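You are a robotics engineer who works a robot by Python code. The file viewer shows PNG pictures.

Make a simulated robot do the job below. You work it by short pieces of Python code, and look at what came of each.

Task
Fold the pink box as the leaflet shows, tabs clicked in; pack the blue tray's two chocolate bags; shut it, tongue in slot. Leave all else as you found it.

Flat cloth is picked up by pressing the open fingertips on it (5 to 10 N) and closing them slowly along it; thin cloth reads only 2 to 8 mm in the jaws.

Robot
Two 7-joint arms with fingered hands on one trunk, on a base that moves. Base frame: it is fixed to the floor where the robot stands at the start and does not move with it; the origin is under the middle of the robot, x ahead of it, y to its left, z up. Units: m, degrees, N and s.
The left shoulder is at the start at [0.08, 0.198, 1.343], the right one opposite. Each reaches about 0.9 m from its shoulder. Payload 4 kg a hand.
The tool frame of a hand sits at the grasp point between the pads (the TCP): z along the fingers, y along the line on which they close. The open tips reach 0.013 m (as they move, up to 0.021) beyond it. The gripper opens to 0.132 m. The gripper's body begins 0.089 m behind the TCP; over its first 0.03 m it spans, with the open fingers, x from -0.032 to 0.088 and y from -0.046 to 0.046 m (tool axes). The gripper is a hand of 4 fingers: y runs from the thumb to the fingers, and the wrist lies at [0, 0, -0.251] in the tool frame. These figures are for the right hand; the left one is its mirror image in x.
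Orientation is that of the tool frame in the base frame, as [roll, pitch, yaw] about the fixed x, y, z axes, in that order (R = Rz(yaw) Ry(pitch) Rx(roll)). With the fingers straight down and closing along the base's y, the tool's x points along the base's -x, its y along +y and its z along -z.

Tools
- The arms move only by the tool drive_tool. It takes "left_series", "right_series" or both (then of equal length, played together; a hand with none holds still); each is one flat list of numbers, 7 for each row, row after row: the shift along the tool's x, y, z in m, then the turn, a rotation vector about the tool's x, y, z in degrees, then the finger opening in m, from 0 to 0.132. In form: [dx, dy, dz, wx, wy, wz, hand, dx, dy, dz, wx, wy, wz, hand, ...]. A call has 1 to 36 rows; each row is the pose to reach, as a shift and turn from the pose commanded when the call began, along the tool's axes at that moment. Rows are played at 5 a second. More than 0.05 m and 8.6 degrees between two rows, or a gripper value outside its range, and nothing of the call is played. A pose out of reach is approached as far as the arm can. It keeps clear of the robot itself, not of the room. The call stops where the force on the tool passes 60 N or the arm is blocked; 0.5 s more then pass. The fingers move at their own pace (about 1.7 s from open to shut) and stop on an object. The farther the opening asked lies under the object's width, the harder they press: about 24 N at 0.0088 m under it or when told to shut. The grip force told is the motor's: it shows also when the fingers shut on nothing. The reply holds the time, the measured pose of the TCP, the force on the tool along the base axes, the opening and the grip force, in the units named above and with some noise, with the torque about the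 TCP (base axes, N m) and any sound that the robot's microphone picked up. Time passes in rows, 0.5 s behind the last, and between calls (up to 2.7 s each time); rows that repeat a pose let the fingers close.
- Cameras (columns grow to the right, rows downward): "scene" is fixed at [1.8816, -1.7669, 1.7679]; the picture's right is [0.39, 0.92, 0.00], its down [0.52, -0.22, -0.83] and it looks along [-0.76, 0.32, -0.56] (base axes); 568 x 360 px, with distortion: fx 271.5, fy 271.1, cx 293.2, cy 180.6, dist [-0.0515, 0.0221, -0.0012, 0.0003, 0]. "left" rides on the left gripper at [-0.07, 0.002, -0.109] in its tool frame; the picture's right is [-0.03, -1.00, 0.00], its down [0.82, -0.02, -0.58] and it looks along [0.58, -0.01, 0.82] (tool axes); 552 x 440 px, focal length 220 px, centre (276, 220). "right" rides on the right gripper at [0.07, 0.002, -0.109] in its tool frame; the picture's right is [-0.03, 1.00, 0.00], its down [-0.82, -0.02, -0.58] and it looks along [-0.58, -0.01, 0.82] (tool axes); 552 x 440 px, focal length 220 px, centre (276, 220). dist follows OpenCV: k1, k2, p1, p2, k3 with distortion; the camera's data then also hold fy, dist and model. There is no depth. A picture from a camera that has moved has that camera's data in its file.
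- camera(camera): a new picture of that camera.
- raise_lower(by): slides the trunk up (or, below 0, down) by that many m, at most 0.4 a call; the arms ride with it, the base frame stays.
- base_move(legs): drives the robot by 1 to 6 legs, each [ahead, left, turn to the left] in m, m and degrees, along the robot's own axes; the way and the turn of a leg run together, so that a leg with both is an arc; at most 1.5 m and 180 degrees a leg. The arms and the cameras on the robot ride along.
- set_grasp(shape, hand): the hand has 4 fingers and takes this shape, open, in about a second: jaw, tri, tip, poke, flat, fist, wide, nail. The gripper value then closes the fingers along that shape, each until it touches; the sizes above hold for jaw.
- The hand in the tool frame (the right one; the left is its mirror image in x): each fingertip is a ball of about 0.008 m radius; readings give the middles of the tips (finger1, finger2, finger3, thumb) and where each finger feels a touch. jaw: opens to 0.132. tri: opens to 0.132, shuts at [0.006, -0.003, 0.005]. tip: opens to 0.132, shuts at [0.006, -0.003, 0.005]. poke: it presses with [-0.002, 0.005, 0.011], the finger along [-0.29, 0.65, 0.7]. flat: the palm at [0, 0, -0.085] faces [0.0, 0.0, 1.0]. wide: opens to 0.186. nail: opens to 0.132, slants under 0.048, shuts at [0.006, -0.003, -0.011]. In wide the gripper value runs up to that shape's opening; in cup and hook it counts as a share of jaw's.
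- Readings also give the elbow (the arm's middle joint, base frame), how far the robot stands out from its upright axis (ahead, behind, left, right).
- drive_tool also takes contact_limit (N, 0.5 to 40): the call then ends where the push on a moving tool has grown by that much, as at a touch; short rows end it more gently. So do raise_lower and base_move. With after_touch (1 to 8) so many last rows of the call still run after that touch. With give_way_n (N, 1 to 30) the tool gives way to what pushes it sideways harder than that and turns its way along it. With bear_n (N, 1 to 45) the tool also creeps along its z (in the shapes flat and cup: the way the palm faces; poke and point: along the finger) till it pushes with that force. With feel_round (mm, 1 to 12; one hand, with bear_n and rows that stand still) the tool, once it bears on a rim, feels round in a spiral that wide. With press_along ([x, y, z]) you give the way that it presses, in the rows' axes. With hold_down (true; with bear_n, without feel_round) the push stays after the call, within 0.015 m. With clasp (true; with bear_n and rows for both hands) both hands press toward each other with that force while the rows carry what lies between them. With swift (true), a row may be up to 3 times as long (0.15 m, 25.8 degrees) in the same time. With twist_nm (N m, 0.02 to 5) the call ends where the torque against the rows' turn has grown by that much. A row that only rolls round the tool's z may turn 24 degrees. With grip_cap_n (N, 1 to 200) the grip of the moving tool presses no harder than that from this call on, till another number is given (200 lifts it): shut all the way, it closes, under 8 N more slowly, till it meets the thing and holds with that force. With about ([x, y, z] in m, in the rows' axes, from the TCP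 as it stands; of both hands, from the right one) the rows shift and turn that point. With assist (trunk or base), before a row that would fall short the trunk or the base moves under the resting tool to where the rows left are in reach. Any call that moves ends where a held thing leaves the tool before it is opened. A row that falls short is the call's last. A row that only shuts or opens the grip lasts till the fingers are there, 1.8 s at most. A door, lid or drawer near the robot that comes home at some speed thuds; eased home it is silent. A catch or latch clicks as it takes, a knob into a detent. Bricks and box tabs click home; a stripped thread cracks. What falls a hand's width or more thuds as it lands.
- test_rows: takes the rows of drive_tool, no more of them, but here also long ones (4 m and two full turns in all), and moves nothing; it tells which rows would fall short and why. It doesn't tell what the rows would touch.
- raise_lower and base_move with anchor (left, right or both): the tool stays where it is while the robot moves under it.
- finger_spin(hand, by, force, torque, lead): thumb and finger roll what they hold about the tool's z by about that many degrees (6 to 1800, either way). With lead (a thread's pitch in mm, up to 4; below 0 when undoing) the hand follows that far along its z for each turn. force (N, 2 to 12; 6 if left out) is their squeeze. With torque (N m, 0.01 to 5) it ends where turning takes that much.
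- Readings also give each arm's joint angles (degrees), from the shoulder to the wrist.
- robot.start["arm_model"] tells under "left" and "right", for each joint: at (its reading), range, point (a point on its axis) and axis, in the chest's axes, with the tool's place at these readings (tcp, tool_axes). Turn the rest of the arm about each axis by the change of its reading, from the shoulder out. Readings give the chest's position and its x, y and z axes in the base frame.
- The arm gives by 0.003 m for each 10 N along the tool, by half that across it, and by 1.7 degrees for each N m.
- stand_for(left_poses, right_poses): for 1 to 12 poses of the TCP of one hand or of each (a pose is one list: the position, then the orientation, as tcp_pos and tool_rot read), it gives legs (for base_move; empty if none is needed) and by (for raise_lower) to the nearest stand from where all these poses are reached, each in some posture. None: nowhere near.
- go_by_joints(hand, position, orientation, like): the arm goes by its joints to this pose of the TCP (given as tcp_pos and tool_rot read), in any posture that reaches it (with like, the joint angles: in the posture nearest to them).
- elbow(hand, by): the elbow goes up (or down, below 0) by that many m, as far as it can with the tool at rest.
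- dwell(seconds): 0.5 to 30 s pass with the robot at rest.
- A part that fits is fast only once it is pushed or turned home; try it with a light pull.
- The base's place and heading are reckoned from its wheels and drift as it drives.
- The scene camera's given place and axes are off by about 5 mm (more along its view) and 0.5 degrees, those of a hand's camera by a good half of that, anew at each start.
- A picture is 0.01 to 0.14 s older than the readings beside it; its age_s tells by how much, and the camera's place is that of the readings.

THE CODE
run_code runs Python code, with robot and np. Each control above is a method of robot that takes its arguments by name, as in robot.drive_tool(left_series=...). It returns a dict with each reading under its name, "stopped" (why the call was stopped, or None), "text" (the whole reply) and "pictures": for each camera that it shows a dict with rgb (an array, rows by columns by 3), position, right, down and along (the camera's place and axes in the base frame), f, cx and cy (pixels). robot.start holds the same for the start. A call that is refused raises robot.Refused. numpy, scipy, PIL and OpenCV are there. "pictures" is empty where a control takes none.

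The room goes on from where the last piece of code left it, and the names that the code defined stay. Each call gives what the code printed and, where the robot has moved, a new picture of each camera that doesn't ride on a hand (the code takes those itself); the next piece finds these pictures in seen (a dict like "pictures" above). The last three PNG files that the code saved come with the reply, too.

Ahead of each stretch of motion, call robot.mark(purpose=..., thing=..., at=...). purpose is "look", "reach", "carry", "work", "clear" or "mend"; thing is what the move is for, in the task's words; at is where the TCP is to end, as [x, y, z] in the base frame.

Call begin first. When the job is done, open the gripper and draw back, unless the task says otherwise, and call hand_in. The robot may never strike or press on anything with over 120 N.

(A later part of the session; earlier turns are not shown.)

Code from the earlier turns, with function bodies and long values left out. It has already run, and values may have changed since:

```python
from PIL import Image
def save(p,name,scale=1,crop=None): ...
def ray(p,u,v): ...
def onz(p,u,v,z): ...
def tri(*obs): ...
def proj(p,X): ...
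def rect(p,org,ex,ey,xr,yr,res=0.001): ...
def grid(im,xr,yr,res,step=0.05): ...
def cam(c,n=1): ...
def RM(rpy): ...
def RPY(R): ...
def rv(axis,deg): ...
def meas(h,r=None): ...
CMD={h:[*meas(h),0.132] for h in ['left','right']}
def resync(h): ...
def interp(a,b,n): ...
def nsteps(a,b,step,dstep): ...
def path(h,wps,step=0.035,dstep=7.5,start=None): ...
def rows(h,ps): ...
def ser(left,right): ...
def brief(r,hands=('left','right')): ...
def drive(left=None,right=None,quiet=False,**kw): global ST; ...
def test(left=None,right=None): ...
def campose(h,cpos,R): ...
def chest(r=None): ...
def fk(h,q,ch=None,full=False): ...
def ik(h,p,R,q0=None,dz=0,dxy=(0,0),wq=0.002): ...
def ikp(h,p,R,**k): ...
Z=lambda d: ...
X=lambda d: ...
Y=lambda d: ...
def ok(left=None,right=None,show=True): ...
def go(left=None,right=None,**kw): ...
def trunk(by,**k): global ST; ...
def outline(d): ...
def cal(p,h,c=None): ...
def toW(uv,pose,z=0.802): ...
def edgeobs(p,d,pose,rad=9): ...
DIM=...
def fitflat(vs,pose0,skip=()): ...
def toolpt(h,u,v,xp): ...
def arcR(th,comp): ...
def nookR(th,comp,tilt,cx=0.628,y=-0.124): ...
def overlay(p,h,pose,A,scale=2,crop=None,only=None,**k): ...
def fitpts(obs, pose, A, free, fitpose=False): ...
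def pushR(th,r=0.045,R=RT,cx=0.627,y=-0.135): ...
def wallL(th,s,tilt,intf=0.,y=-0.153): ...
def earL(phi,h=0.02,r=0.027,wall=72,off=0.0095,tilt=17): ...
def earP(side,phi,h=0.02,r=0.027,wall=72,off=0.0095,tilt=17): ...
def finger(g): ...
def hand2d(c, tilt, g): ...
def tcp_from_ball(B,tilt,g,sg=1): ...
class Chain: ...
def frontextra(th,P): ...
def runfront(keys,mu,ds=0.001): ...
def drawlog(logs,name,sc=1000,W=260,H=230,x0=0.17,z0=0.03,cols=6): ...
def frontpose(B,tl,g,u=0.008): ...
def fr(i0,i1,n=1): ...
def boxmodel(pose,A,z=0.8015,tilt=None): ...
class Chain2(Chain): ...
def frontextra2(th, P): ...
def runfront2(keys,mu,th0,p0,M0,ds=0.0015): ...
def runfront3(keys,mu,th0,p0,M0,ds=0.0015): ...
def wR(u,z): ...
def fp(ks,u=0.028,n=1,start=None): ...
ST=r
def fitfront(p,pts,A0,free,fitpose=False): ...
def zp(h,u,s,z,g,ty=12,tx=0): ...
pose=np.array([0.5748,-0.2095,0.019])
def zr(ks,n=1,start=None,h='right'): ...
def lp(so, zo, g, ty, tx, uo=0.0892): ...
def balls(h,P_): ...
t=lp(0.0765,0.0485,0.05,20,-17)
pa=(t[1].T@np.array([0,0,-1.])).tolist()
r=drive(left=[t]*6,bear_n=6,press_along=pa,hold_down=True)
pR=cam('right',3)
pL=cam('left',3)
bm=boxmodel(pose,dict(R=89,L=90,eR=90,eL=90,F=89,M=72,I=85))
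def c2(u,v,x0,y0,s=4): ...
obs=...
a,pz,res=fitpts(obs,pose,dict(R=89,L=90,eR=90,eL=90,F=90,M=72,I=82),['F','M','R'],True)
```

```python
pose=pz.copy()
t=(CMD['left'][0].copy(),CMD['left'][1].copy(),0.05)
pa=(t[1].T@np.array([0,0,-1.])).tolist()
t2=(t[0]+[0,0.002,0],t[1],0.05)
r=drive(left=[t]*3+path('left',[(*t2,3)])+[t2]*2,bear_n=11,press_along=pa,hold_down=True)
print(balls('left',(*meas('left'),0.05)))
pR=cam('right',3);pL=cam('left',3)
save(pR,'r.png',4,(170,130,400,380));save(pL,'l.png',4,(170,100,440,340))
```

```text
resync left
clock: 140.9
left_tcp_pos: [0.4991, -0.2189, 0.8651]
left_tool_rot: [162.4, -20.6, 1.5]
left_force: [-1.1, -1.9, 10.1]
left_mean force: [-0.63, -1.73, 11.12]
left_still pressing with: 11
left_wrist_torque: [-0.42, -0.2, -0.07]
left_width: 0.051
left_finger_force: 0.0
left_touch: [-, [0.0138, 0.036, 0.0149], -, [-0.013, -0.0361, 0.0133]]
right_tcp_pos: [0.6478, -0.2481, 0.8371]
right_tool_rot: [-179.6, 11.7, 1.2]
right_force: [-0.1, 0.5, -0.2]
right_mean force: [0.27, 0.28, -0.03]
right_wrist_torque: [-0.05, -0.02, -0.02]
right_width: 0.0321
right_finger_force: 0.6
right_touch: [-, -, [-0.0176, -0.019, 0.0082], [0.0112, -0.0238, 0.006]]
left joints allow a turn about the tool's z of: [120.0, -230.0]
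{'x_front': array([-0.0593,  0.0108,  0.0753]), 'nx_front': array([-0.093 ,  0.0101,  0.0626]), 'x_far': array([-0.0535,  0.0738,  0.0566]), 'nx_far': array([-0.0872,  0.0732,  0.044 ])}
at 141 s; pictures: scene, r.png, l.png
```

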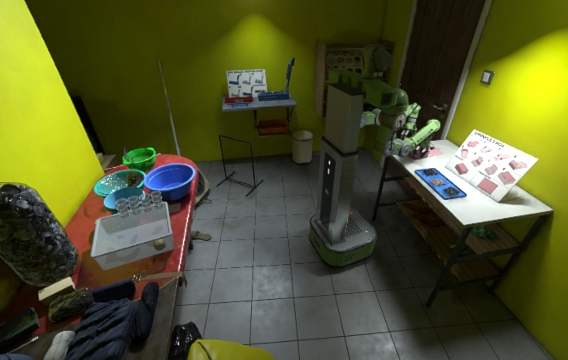

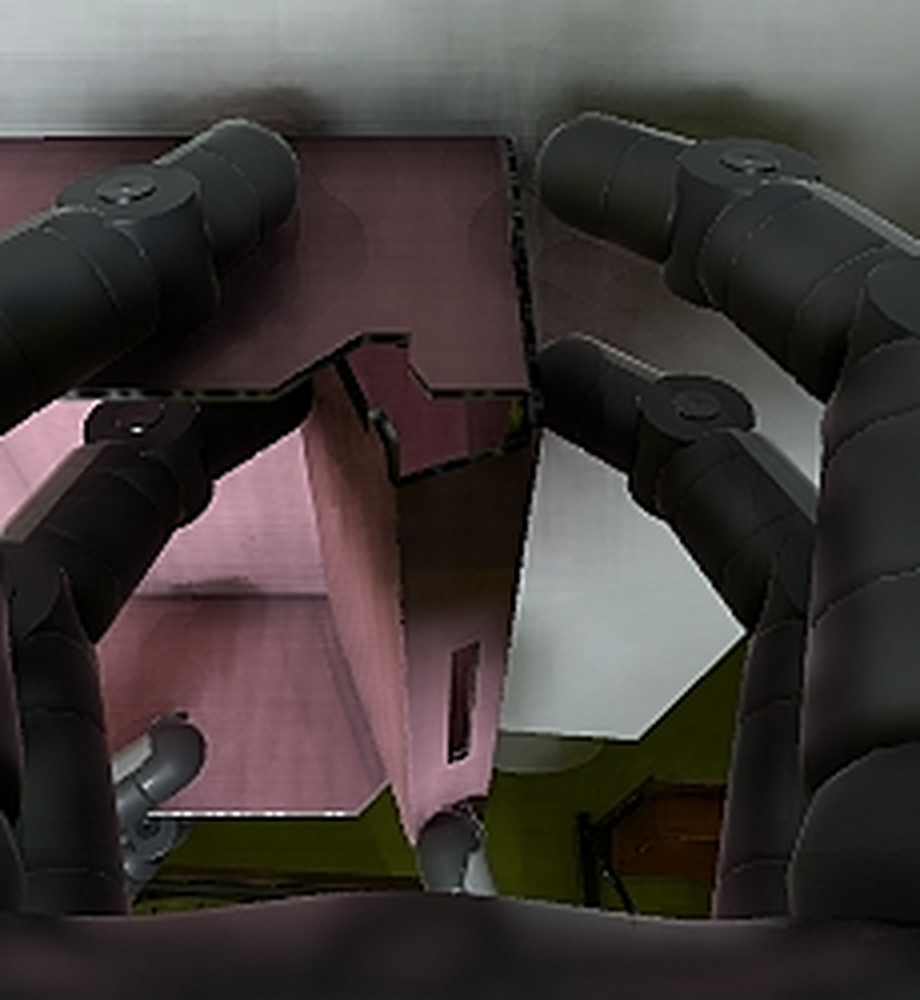

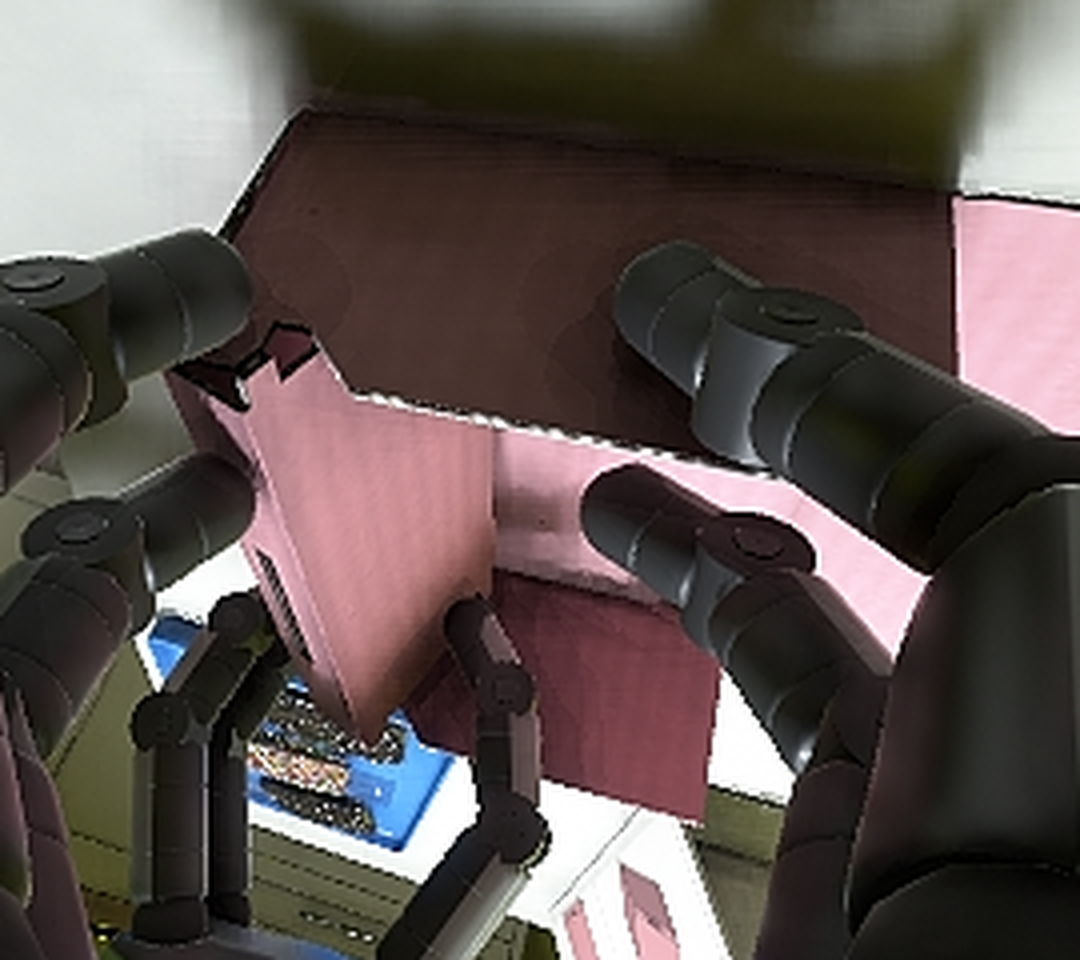

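```python
print(balls('right',(*meas('right'),0.034)))
pr=zr([(0.0528,0.0335,0.032,0.028,12,0,2),(0.0528,0.031,0.030,0.024,12,0,2)])
off=meas('right')[0]-CMD['right'][0];print(off)
pr=[(p-np.array([0,off[1],0]),R,g) for p,R,g in pr]
robot.mark(purpose='work',thing='inner front wall of the pink box',at=pr[-1][0].tolist())
r=go(right=pr+[pr[-1]]*2,grip_cap_n=4)
print(r['right_fingertips'],r['left_fingertips'])
pR=cam('right',3);pL=cam('left',3)
save(pR,'r.png',4,(170,130,400,380));save(pL,'l.png',4,(170,100,440,340))
```

```text
{'x_front': array([ 0.0905, -0.0114,  0.0274]), 'nx_front': array([ 0.0552, -0.0119,  0.0347]), 'x_far': array([0.0898, 0.0386, 0.0277]), 'nx_far': array([0.0546, 0.0381, 0.035 ])}
[-0.0002  0.0018  0.001 ]
clock: 142.6
left_tcp_pos: [0.4993, -0.2186, 0.8637]
left_tool_rot: [162.6, -20.6, 1.3]
left_force: [-1.6, -4.3, 10.4]
left_mean force: [-1.73, -3.62, 10.46]
left_still pressing with: 11
left_wrist_torque: [-0.4, -0.16, -0.1]
left_width: 0.0504
left_finger_force: 0.0
left_touch: [-, [0.0131, 0.0349, 0.0141], -, [-0.0131, -0.0356, 0.013]]
right_tcp_pos: [0.6453, -0.2517, 0.8339]
right_tool_rot: [-179.6, 11.8, 0.6]
right_force: [3.3, -0.7, 0.0]
right_mean force: [2.11, -0.1, 0.87]
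right_wrist_torque: [-0.01, 0.01, 0.0]
right_width: 0.0238
right_finger_force: 2.5
right_touch: [-, [-0.0186, 0.0121, 0.0045], [-0.0175, -0.0113, 0.0047], [0.0116, -0.0171, 0.0055]]
right joints allow a turn about the tool's z of: [230.0, -140.0]
[[0.0177, 0.0158, 0.0032], [-0.0181, 0.0184, 0.0042], [-0.0179, -0.0184, 0.0038], [0.0179, -0.0166, 0.0045]] [[-0.0175, 0.0321, 0.0043], [0.0185, 0.0332, 0.0048], [0.0181, -0.0331, 0.0053], [-0.018, -0.0322, 0.0049]]
at 143 s; pictures: scene, r.png, l.png
```

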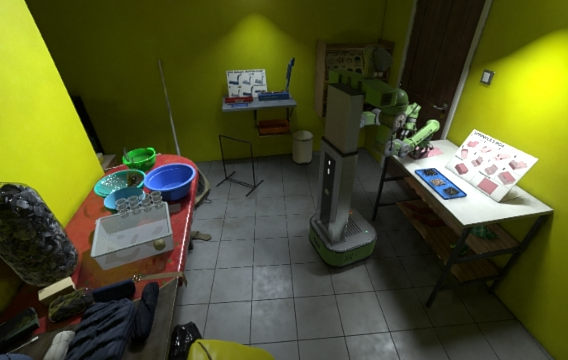

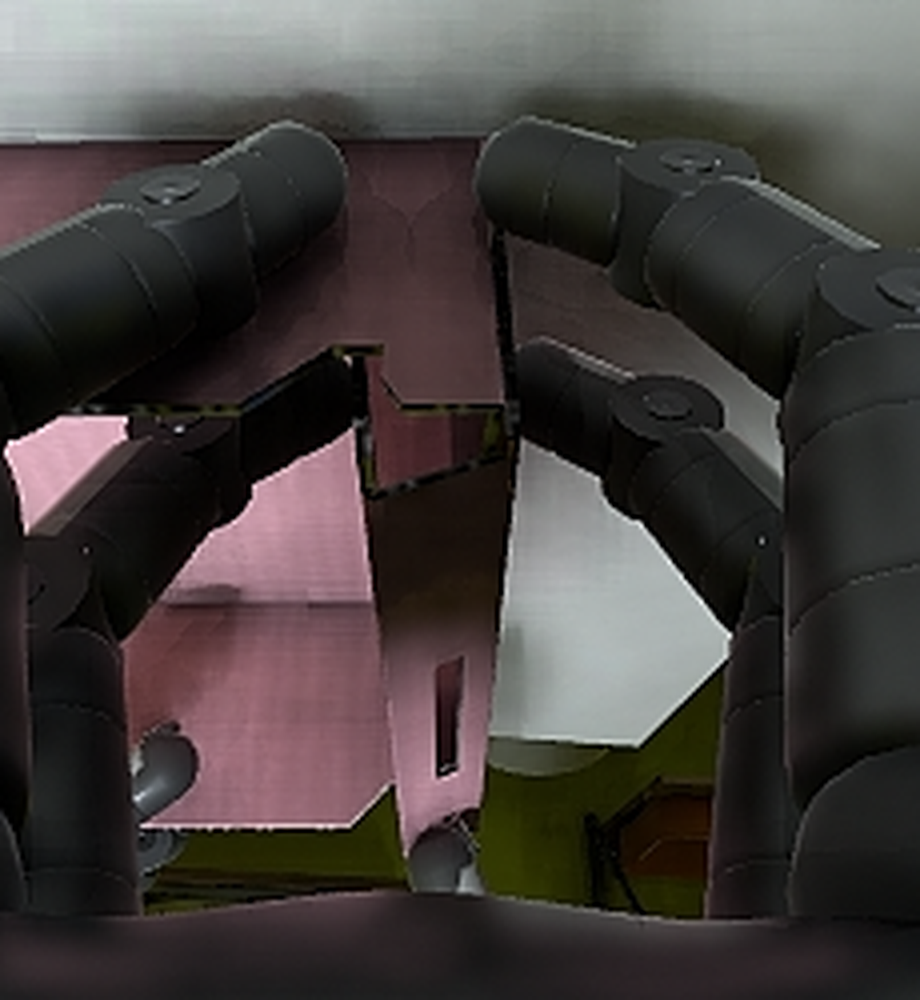

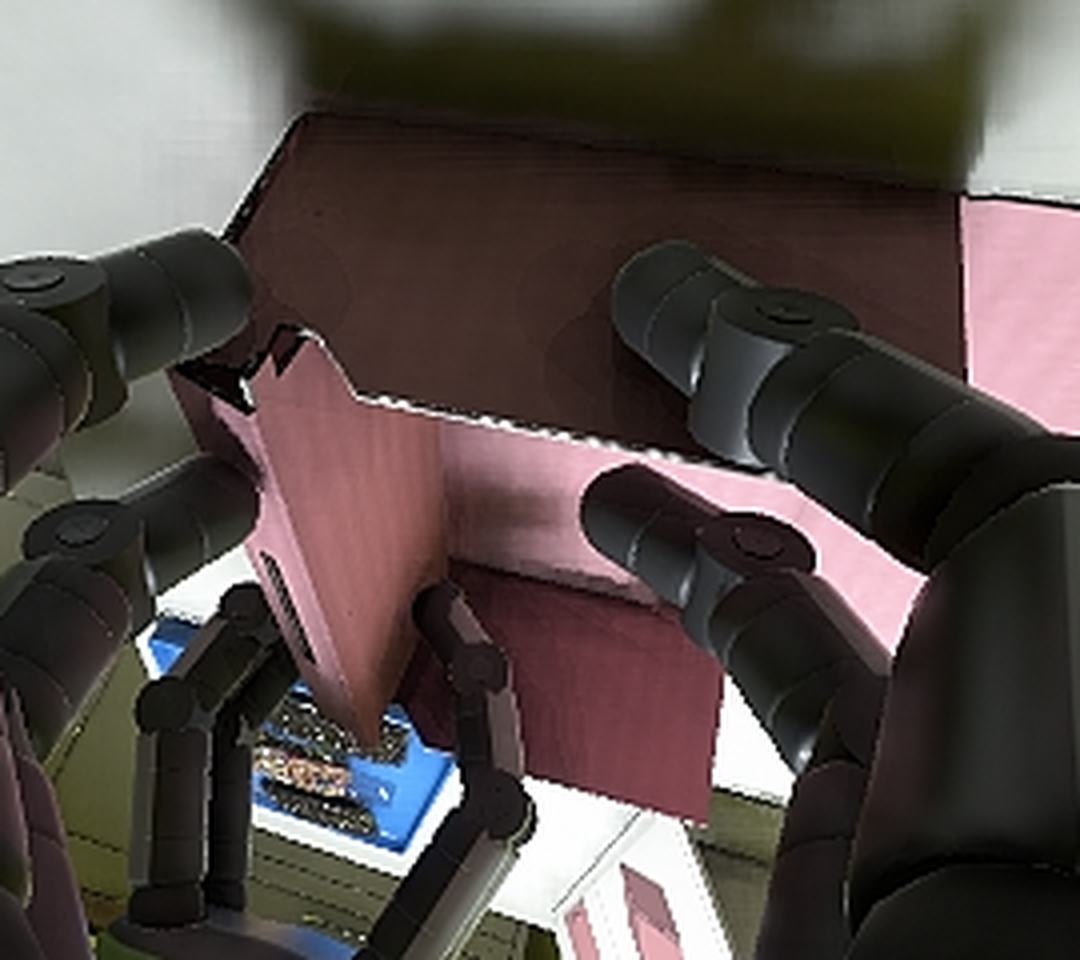

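```python
resync('left')
t=(CMD['left'][0].copy(),CMD['left'][1].copy(),0.05)
pa=(t[1].T@np.array([0,0,-1.])).tolist()
t2=(t[0]+[0,0.0075,0],t[1],0.05)
robot.mark(purpose='work',thing='rim of the pink box',at=(t2[0]-[0,0,0.003]).tolist())
r=drive(left=[t]*2+path('left',[(*t2,6)])+[t2]*3,bear_n=8,press_along=pa,hold_down=True)
print(balls('left',(*meas('left'),0.05)))
print(r['right_fingertips'],r['left_fingertips'])
pR=cam('right',3);pL=cam('left',3)
save(pR,'r.png',4,(170,130,400,380));save(pL,'l.png',4,(170,100,440,340))
```

```text
resync left
clock: 145.0
left_tcp_pos: [0.5004, -0.2118, 0.8619]
left_tool_rot: [162.6, -20.5, 1.2]
left_force: [0.2, -2.9, 5.9]
left_mean force: [-1.34, -2.47, 7.31]
left_still pressing with: 8
left_wrist_torque: [-0.21, -0.09, -0.06]
left_width: 0.0512
left_finger_force: 0.1
left_touch: [-, [0.0163, 0.0334, 0.0131], -, -]
right_tcp_pos: [0.6447, -0.2504, 0.8332]
right_tool_rot: [-179.6, 11.8, 0.6]
right_force: [0.1, 0.6, -0.5]
right_mean force: [0.56, 0.25, 0.15]
right_wrist_torque: [0.01, -0.03, 0.0]
right_width: 0.0238
right_finger_force: 0.0
right_touch: [-, -, [-0.0189, -0.0132, 0.0061], [0.0102, -0.0186, 0.0059]]
left joints allow a turn about the tool's z of: [120.0, -230.0]
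{'x_front': array([-0.0581,  0.0178,  0.072 ]), 'nx_front': array([-0.0918,  0.0173,  0.0594]), 'x_far': array([-0.0521,  0.0809,  0.0535]), 'nx_far': array([-0.0858,  0.0804,  0.0409])}
[[0.0176, 0.0193, 0.0048], [-0.0176, 0.019, 0.0047], [-0.0179, -0.0199, 0.0047], [0.0174, -0.0178, 0.0052]] [[-0.0175, 0.0321, 0.0043], [0.0185, 0.0332, 0.0048], [0.0181, -0.0331, 0.0053], [-0.0179, -0.0341, 0.0045]]
at 145 s; pictures: scene, r.png, l.png
```

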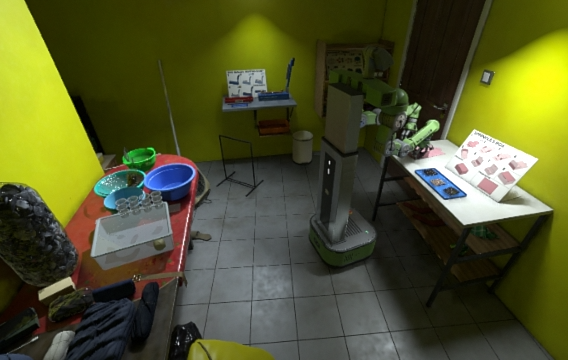

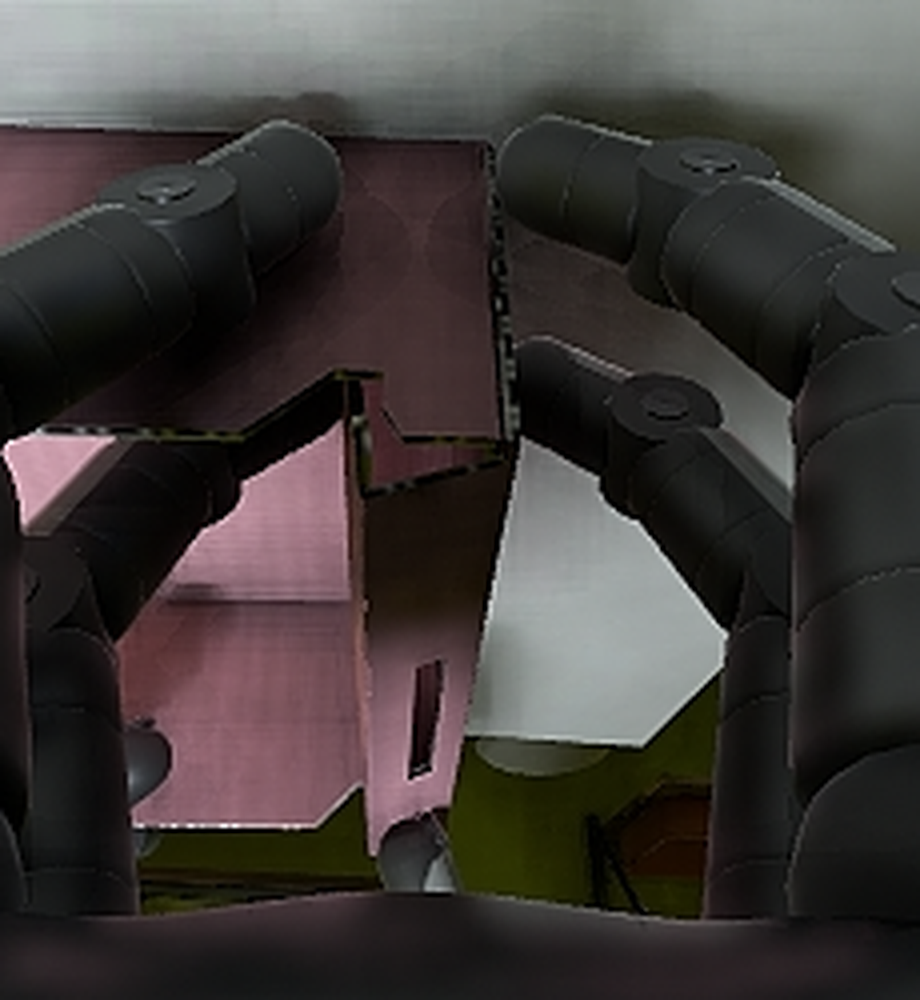

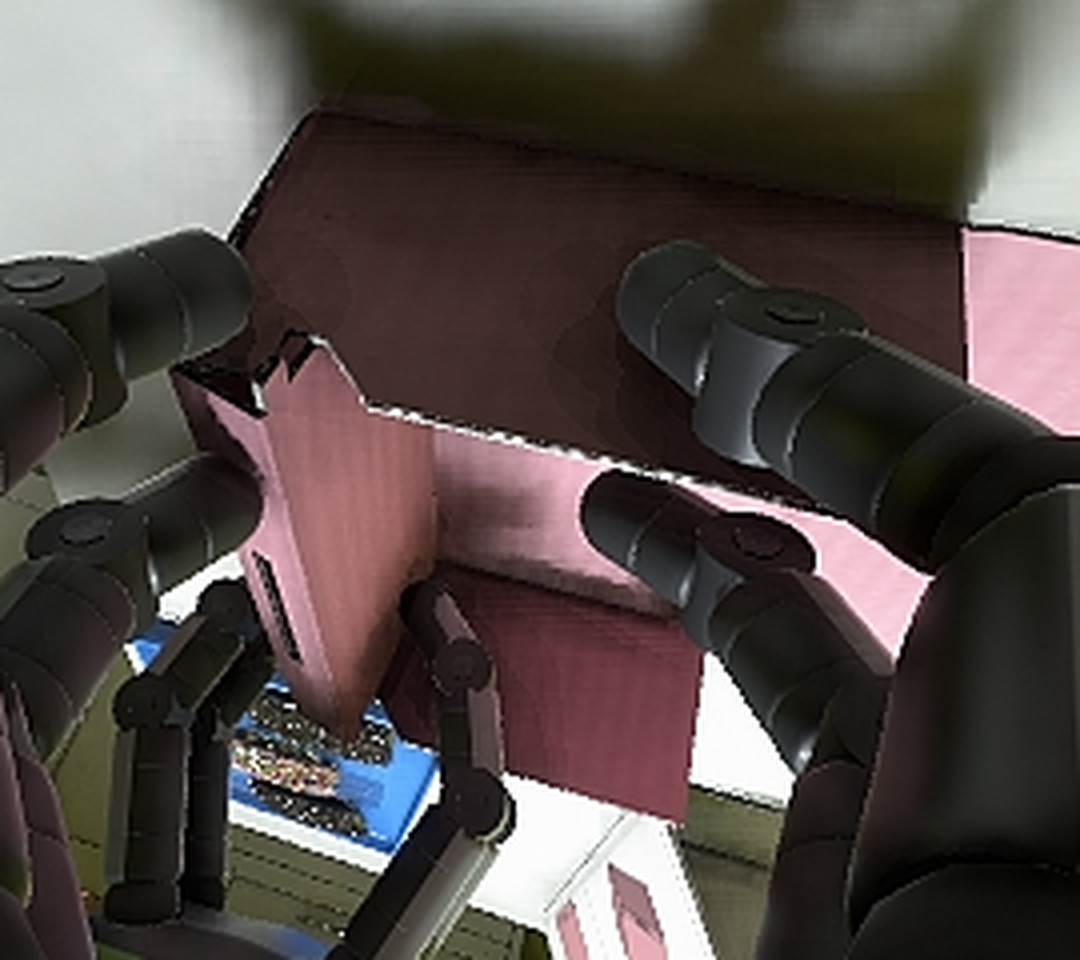

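```python
obs=[(pR,'right',n,i,*c2(u,v,170,130)) for n,i,u,v in [('floor',1,488,143),('M',2,365,494),('R',7,503,440),('R',2,243,438),('M',3,372,857)]]
obs+=[(pL,'left',n,i,*c2(u,v,170,100)) for n,i,u,v in [('floor',0,318,112),('floor',3,965,226),('F',3,175,370),('M',3,265,418),('M',2,345,735),('R',1,686,822),('L',2,368,408)]]
a,pz,res=fitpts(obs,pose,dict(R=89,L=90,eR=90,eL=90,F=90,M=80,I=97),['F','M','R','L'],True);print(a,pz,res.reshape(-1,2))
Image.fromarray(overlay(pR,'right',pz,a,scale=4,crop=(170,130,400,380))).save('r.png')
Image.fromarray(overlay(pL,'left',pz,a,scale=4,crop=(170,100,440,340))).save('l.png')
save(pL,'s.png',8,(200,165,300,300))
print(r['text'])
```

```text
{'R': np.float64(89.6), 'L': np.float64(92.1), 'eR': 90, 'eL': 90, 'F': np.float64(90.0), 'M': np.float64(79.2), 'I': 97} [ 0.5752 -0.1996 -0.0574] [[-1.1  1. ]
 [-0.6  0.3]
 [-0.7  0.6]
 [ 0.7 -0.5]
 [-1.1 -0.8]
 [-0.3  0.9]
 [-0.4  2. ]
 [-2.1 -1.8]
 [ 0.6  0.2]
 [ 0.2  1.6]
 [-1.5  1. ]
 [-0.2  0. ]]
clock: 145.0
left_tcp_pos: [0.5004, -0.2118, 0.8619]
left_tool_rot: [162.6, -20.5, 1.2]
left_force: [0.2, -2.9, 5.9]
left_mean force: [-1.34, -2.47, 7.31]
left_still pressing with: 8
left_wrist_torque: [-0.21, -0.09, -0.06]
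left_width: 0.0512
left_finger_force: 0.1
left_shape: jaw
left_fingertips: [[-0.0175, 0.0321, 0.0043], [0.0185, 0.0332, 0.0048], [0.0181, -0.0331, 0.0053], [-0.0179, -0.0341, 0.0045]]
left_touch: [-, [0.0163, 0.0334, 0.0131], -, -]
left_joint angles: [-4.8, 20.8, 56.6, 24.3, 136.4, 156.5, -57.0]
left_elbow: [0.3906, -0.4451, 1.0616]
right_tcp_pos: [0.6447, -0.2504, 0.8332]
right_tool_rot: [-179.6, 11.8, 0.6]
right_force: [0.1, 0.6, -0.5]
right_mean force: [0.56, 0.25, 0.15]
right_wrist_torque: [0.01, -0.03, 0.0]
right_width: 0.0238
right_finger_force: 0.0
right_shape: jaw
right_fingertips: [[0.0176, 0.0193, 0.0048], [-0.0176, 0.019, 0.0047], [-0.0179, -0.0199, 0.0047], [0.0174, -0.0178, 0.0052]]
right_touch: [-, -, [-0.0189, -0.0132, 0.0061], [0.0102, -0.0186, 0.0059]]
right_joint angles: [-9.3, -9.3, 66.4, 55.9, 136.1, 142.9, -42.7]
right_elbow: [0.746, -0.5467, 0.9941]
left joints allow a turn about the tool's z of: [120.0, -230.0]
trunk travel left (down, up): [-0.627, 0.213]
robot x, y, heading: [0.5697, -0.7571, 90.2]
stands out: [0.681, 0.275, 0.275, 0.276]
chest position: [0.5686, -0.7541, 1.221]
chest axes: [[-0.0039, 1.0, -0.0016], [-1.0, -0.0039, 0.0001], [0.0001, 0.0016, 1.0]]
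at 145 s; pictures: r.png, l.png, s.png
```

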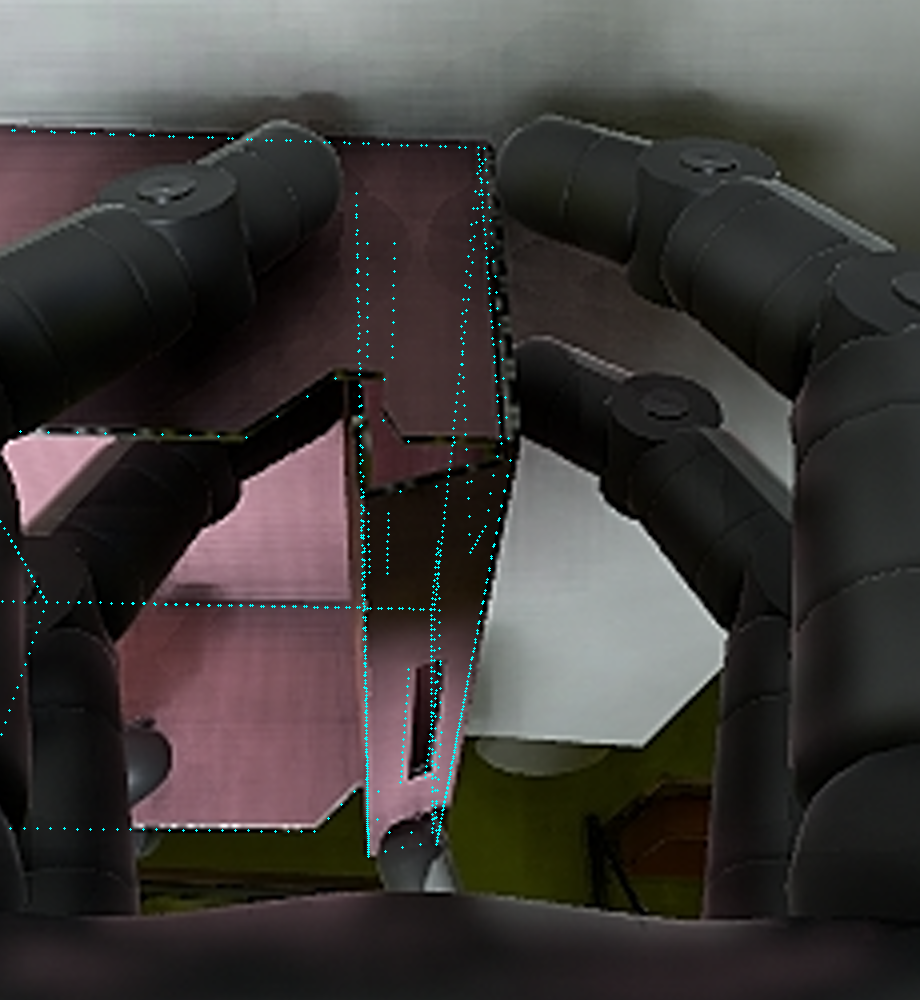

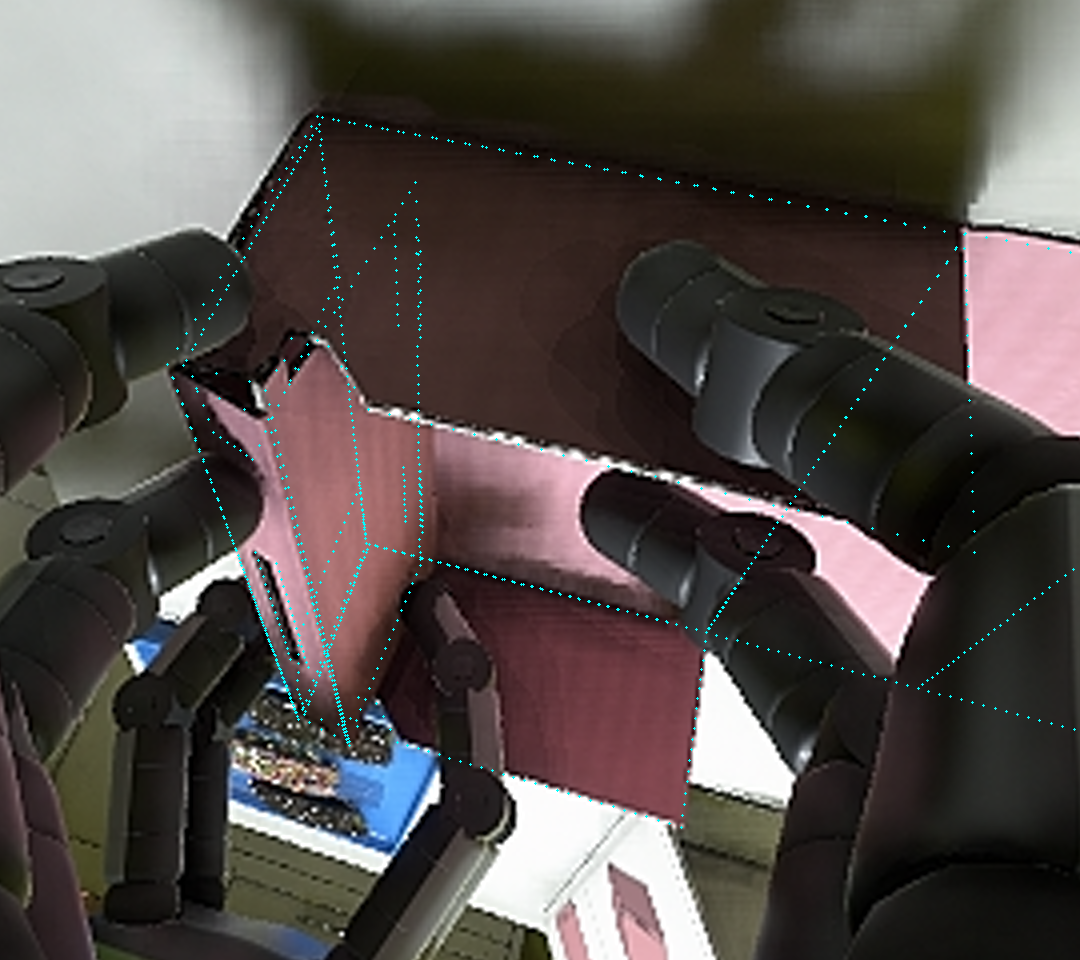

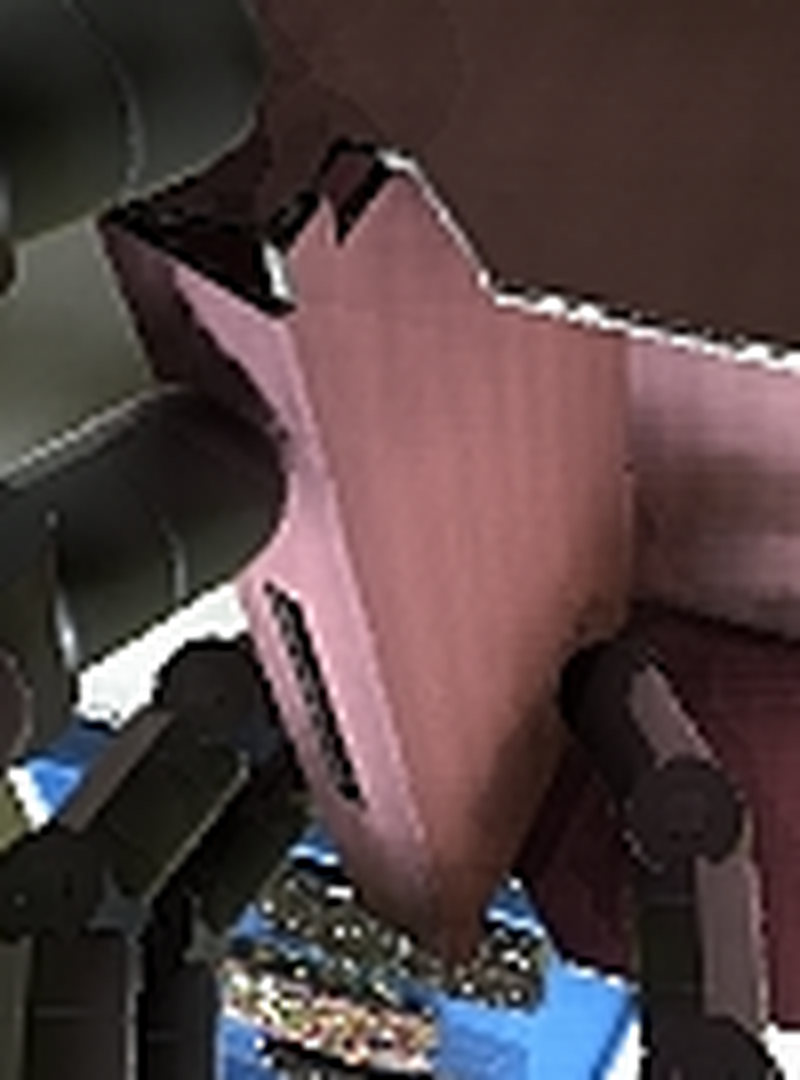

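```python
pose=pz.copy()
print(balls('right',(*meas('right'),0.024)));print(balls('left',(*meas('left'),0.05)))
t=(CMD['left'][0].copy(),CMD['left'][1].copy(),0.05)
pa=(t[1].T@np.array([0,0,-1.])).tolist()
r=drive(left=[t]*5,bear_n=13,press_along=pa,hold_down=True)
print(balls('left',(*meas('left'),0.05)))
pR=cam('right',3);pL=cam('left',3)
save(pR,'r.png',4,(170,130,400,380));save(pL,'l.png',4,(170,100,440,340))
```

```text
{'x_front': array([ 0.0902, -0.0088,  0.0235]), 'nx_front': array([ 0.055 , -0.0112,  0.0309]), 'x_far': array([0.0875, 0.0311, 0.0238]), 'nx_far': array([0.0524, 0.0287, 0.0311])}
{'x_front': array([-0.0564,  0.0086,  0.072 ]), 'nx_front': array([-0.09  ,  0.0059,  0.0594]), 'x_far': array([-0.0544,  0.0719,  0.0535]), 'nx_far': array([-0.088 ,  0.0693,  0.0409])}
resync left
clock: 146.2
left_tcp_pos: [0.4988, -0.2128, 0.8617]
left_tool_rot: [162.5, -20.7, 1.3]
left_force: [-1.7, -3.7, 13.1]
left_mean force: [-1.17, -2.91, 11.02]
left_still pressing with: 13
left_wrist_torque: [-0.48, -0.23, -0.14]
left_width: 0.0515
left_finger_force: 0.0
left_touch: [-, [0.0158, 0.0353, 0.0129], -, -]
right_tcp_pos: [0.6446, -0.2506, 0.8334]
right_tool_rot: [-179.6, 11.8, 0.6]
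right_force: [0.9, 0.7, -0.1]
right_mean force: [0.38, 0.53, 0.22]
right_wrist_torque: [0.0, 0.06, 0.03]
right_width: 0.0239
right_finger_force: 0.4
right_touch: [-, -, [-0.0191, -0.0122, 0.0054], [0.0105, -0.02, 0.0059]]
left joints allow a turn about the tool's z of: [120.0, -230.0]
{'x_front': array([-0.0579,  0.0075,  0.0719]), 'nx_front': array([-0.0915,  0.0048,  0.0592]), 'x_far': array([-0.0559,  0.0708,  0.0533]), 'nx_far': array([-0.0895,  0.0681,  0.0406])}
at 146 s; pictures: scene, r.png, l.png
```

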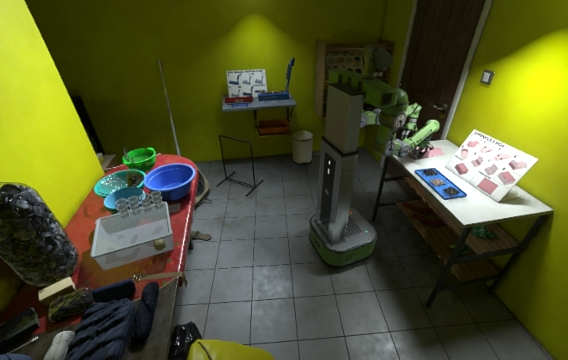

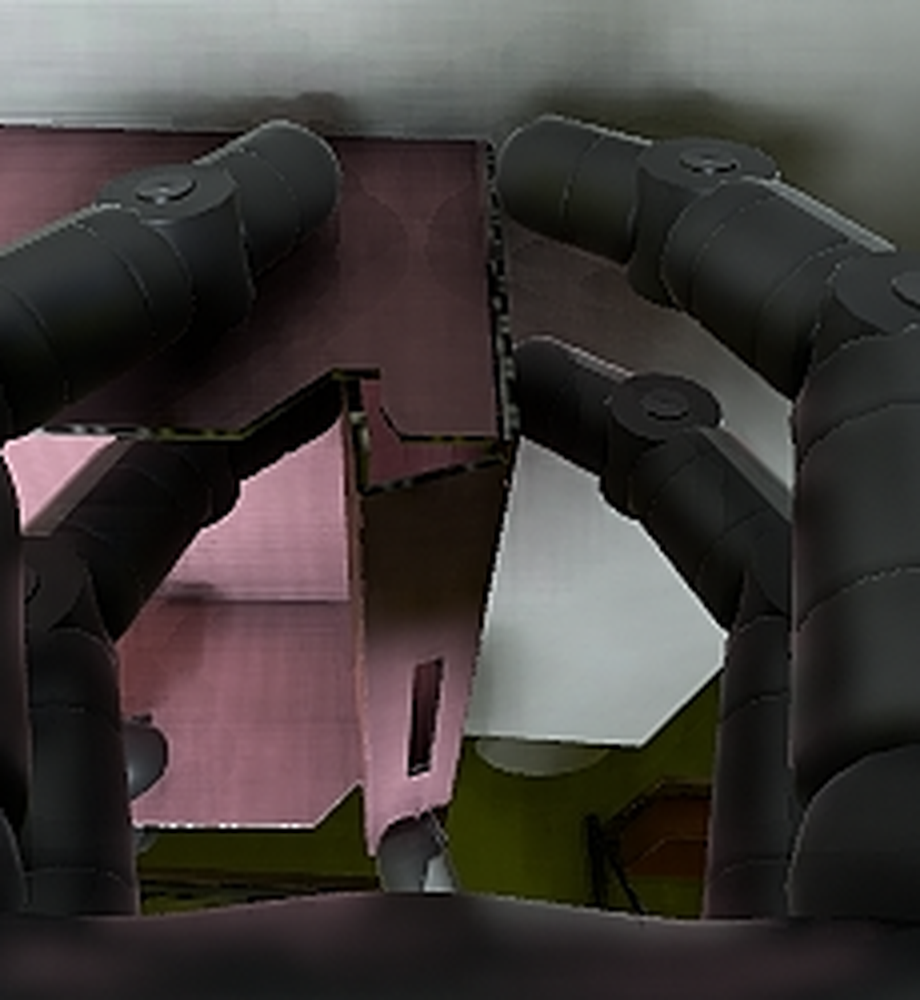

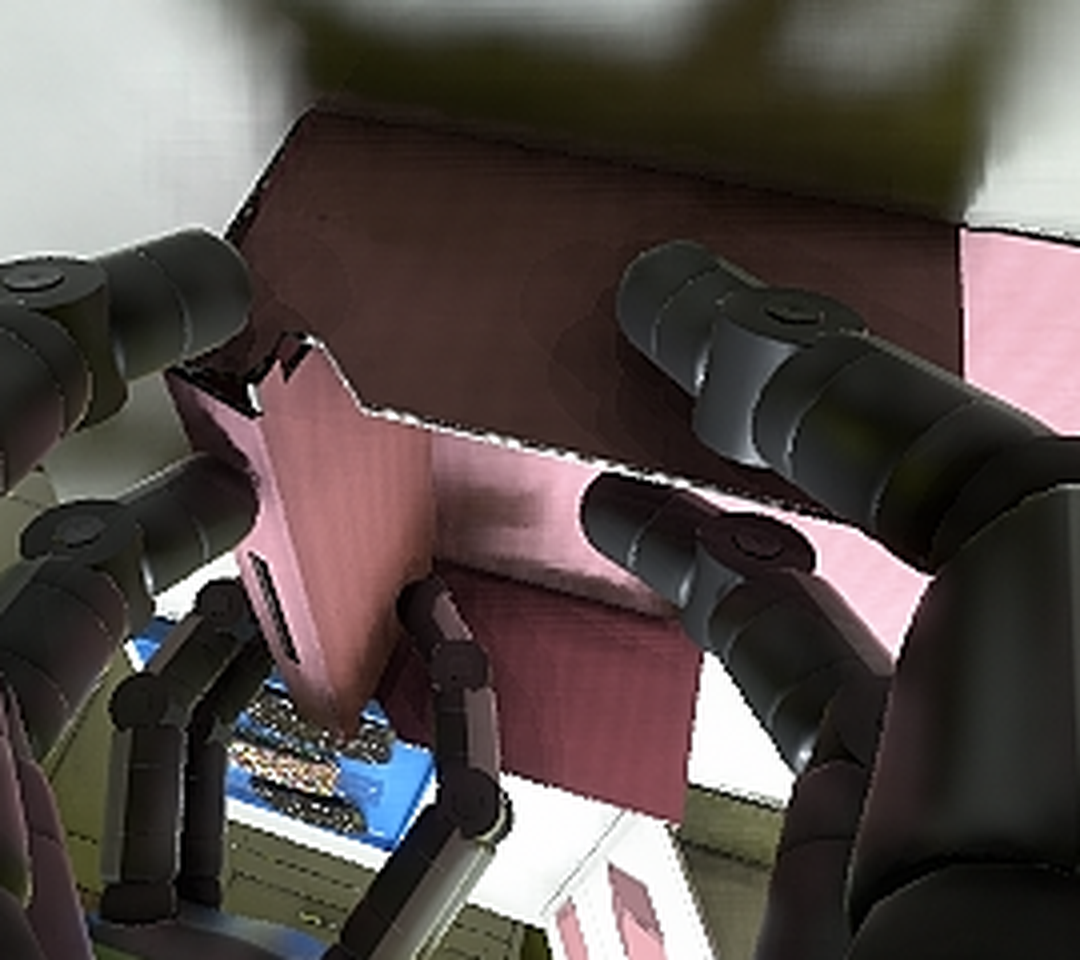

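```python
p0,R0=meas('left');CMD['left'][0]=p0-np.array([0,0,0.004]);CMD['left'][1]=R0
vv=np.array([-np.sin(pose[2]),np.cos(pose[2]),0])
up=np.array([0,0,1.])
ws=[(p0+0.004*up,R0,0.05,1),(p0+0.006*up+0.005*vv,R0,0.05,1),(p0+0.005*up+0.0105*vv,R0,0.05,2)]
robot.mark(purpose='work',thing='rim of the pink box',at=(p0+0.0105*vv).tolist())
r=go(left=path('left',ws),quiet=True)
print(r['left_force'],r['left_touch'],balls('left',(*meas('left'),0.05)))
resync('left')
t=(CMD['left'][0].copy(),CMD['left'][1].copy(),0.05)
pa=(t[1].T@np.array([0,0,-1.])).tolist()
r=drive(left=[t]*7,bear_n=10,press_along=pa,hold_down=True)
print(balls('left',(*meas('left'),0.05)))
pR=cam('right',3);pL=cam('left',3)
save(pR,'r.png',4,(170,130,400,380));save(pL,'l.png',4,(170,100,440,340))
```

```text
Traceback (most recent call last):
  File "code82", line 7, in <module>
    print(r['left_force'],r['left_touch'],balls('left',(*meas('left'),0.05)))
                          ~^^^^^^^^^^^^^^
KeyError: 'left_touch'
at 148 s; pictures: scene
```

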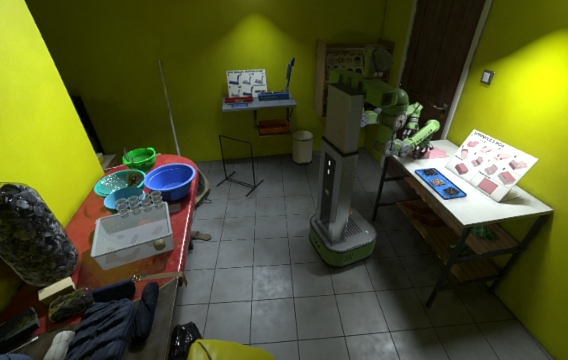

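```python
brief(ST)
print(balls('left',(*meas('left'),0.05)))
pR=cam('right',3);pL=cam('left',3)
save(pR,'r.png',4,(170,130,400,380));save(pL,'l.png',4,(170,100,440,340))
```

```text
clock: 147.5
left_tcp_pos: [0.5016, -0.2007, 0.8664]
left_tool_rot: [162.8, -20.3, 1.1]
left_force: [-0.2, -0.2, -0.2]
left_wrist_torque: [-0.02, 0.0, 0.02]
left_width: 0.05
left_finger_force: 0.0
right_tcp_pos: [0.6447, -0.2499, 0.8331]
right_tool_rot: [-179.7, 11.8, 0.6]
right_force: [1.1, -0.4, -0.2]
right_wrist_torque: [0.02, 0.0, -0.04]
right_width: 0.0238
right_finger_force: 0.3
right_touch: [-, [-0.0174, 0.0118, 0.004], [-0.0194, -0.0137, 0.0061], [0.0121, -0.0193, 0.0064]]
left joints allow a turn about the tool's z of: [120.0, -230.0]
{'x_front': array([-0.0558,  0.0197,  0.0763]), 'nx_front': array([-0.0894,  0.0171,  0.0638]), 'x_far': array([-0.0538,  0.0831,  0.058 ]), 'nx_far': array([-0.0875,  0.0805,  0.0455])}
at 148 s; pictures: r.png, l.png
```

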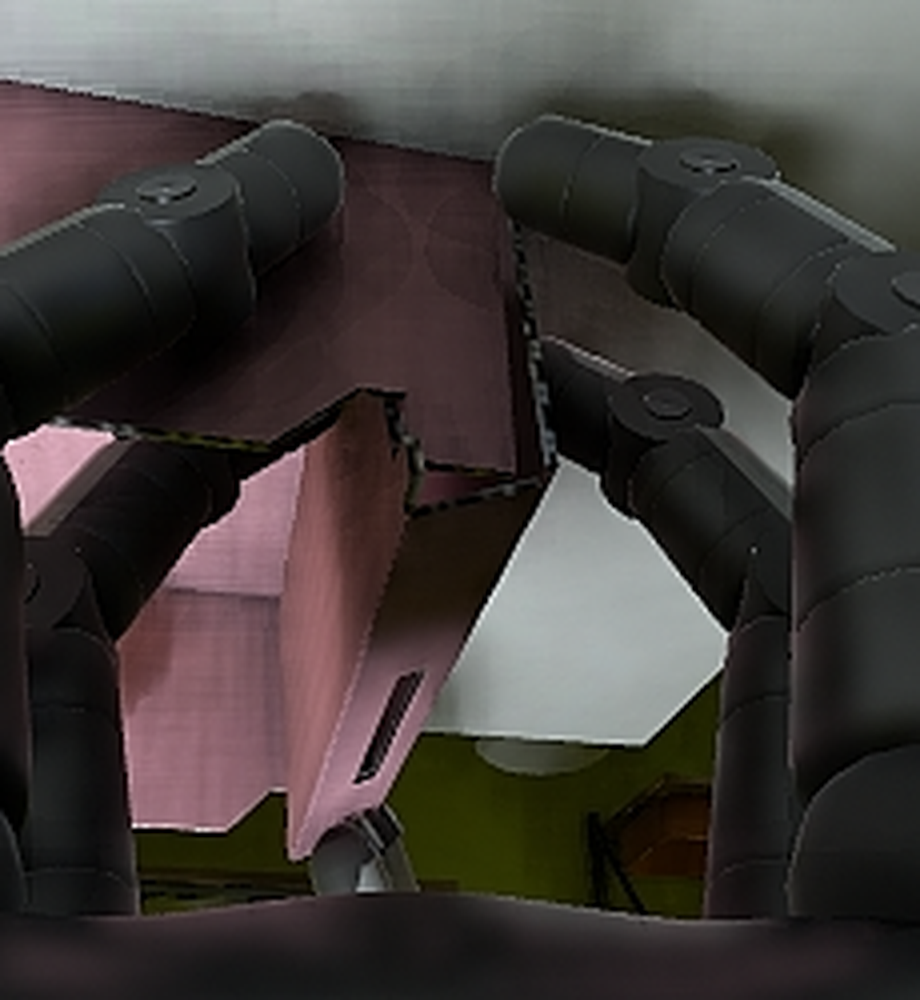

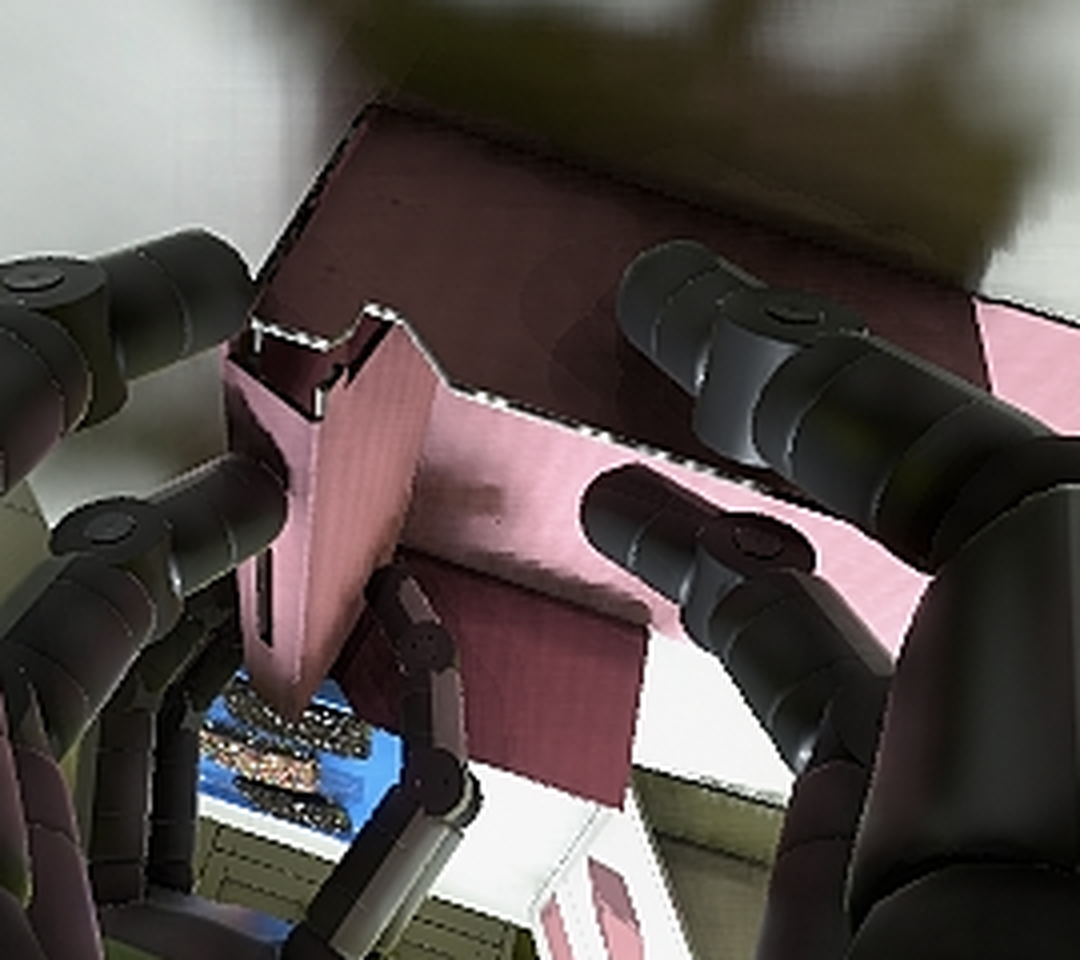

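```python
obs=[(pR,'right',n,i,*c2(u,v,170,130)) for n,i,u,v in [('M',2,412,515),('R',7,513,472),('R',2,268,445),('M',3,293,860),('F',2,550,470)]]
obs+=[(pL,'left',n,i,*c2(u,v,170,100)) for n,i,u,v in [('floor',0,376,104),('floor',3,975,296),('F',3,226,355),('M',3,316,420),('M',2,297,715),('R',1,622,810),('L',2,448,388),('L',7,255,324)]]
a,pz,res=fitpts(obs,pose,dict(R=89,L=90,eR=90,eL=90,F=90,M=80,I=97),['F','M','R','L'],True);print(a,pz,res.reshape(-1,2))
Image.fromarray(overlay(pR,'right',pz,a,scale=4,crop=(170,130,400,380))).save('r.png')
Image.fromarray(overlay(pL,'left',pz,a,scale=4,crop=(170,100,440,340))).save('l.png')
save(pL,'s.png',8,(210,165,310,300))
pose=pz.copy()
print(balls('right',(*meas('right'),0.024)));print(balls('left',(*meas('left'),0.05)))
```

```text
{'R': np.float64(91.8), 'L': np.float64(85.2), 'eR': 90, 'eL': 90, 'F': np.float64(87.3), 'M': np.float64(77.3), 'I': 97} [ 0.5813 -0.1909 -0.2059] [[-0.7 -0.4]
 [ 0.   0.1]
 [ 0.3 -0.1]
 [ 0.6 -0.3]
 [ 0.2  2.6]
 [-0.2  1.6]
 [-0.8  0.7]
 [-0.7 -1.2]
 [ 0.6  0.4]
 [-0.3  2.1]
 [ 0.8  0.6]
 [ 0.5  0. ]
 [-0.3  0.1]]
{'x_front': array([ 0.0946, -0.004 ,  0.0234]), 'nx_front': array([ 0.0602, -0.0116,  0.0308]), 'x_far': array([0.0861, 0.0351, 0.0236]), 'nx_far': array([0.0517, 0.0275, 0.031 ])}
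{'x_front': array([-0.0539,  0.002 ,  0.0763]), 'nx_front': array([-0.0868, -0.0055,  0.0638]), 'x_far': array([-0.0613,  0.065 ,  0.058 ]), 'nx_far': array([-0.0942,  0.0575,  0.0455])}
at 148 s; pictures: r.png, l.png, s.png
```

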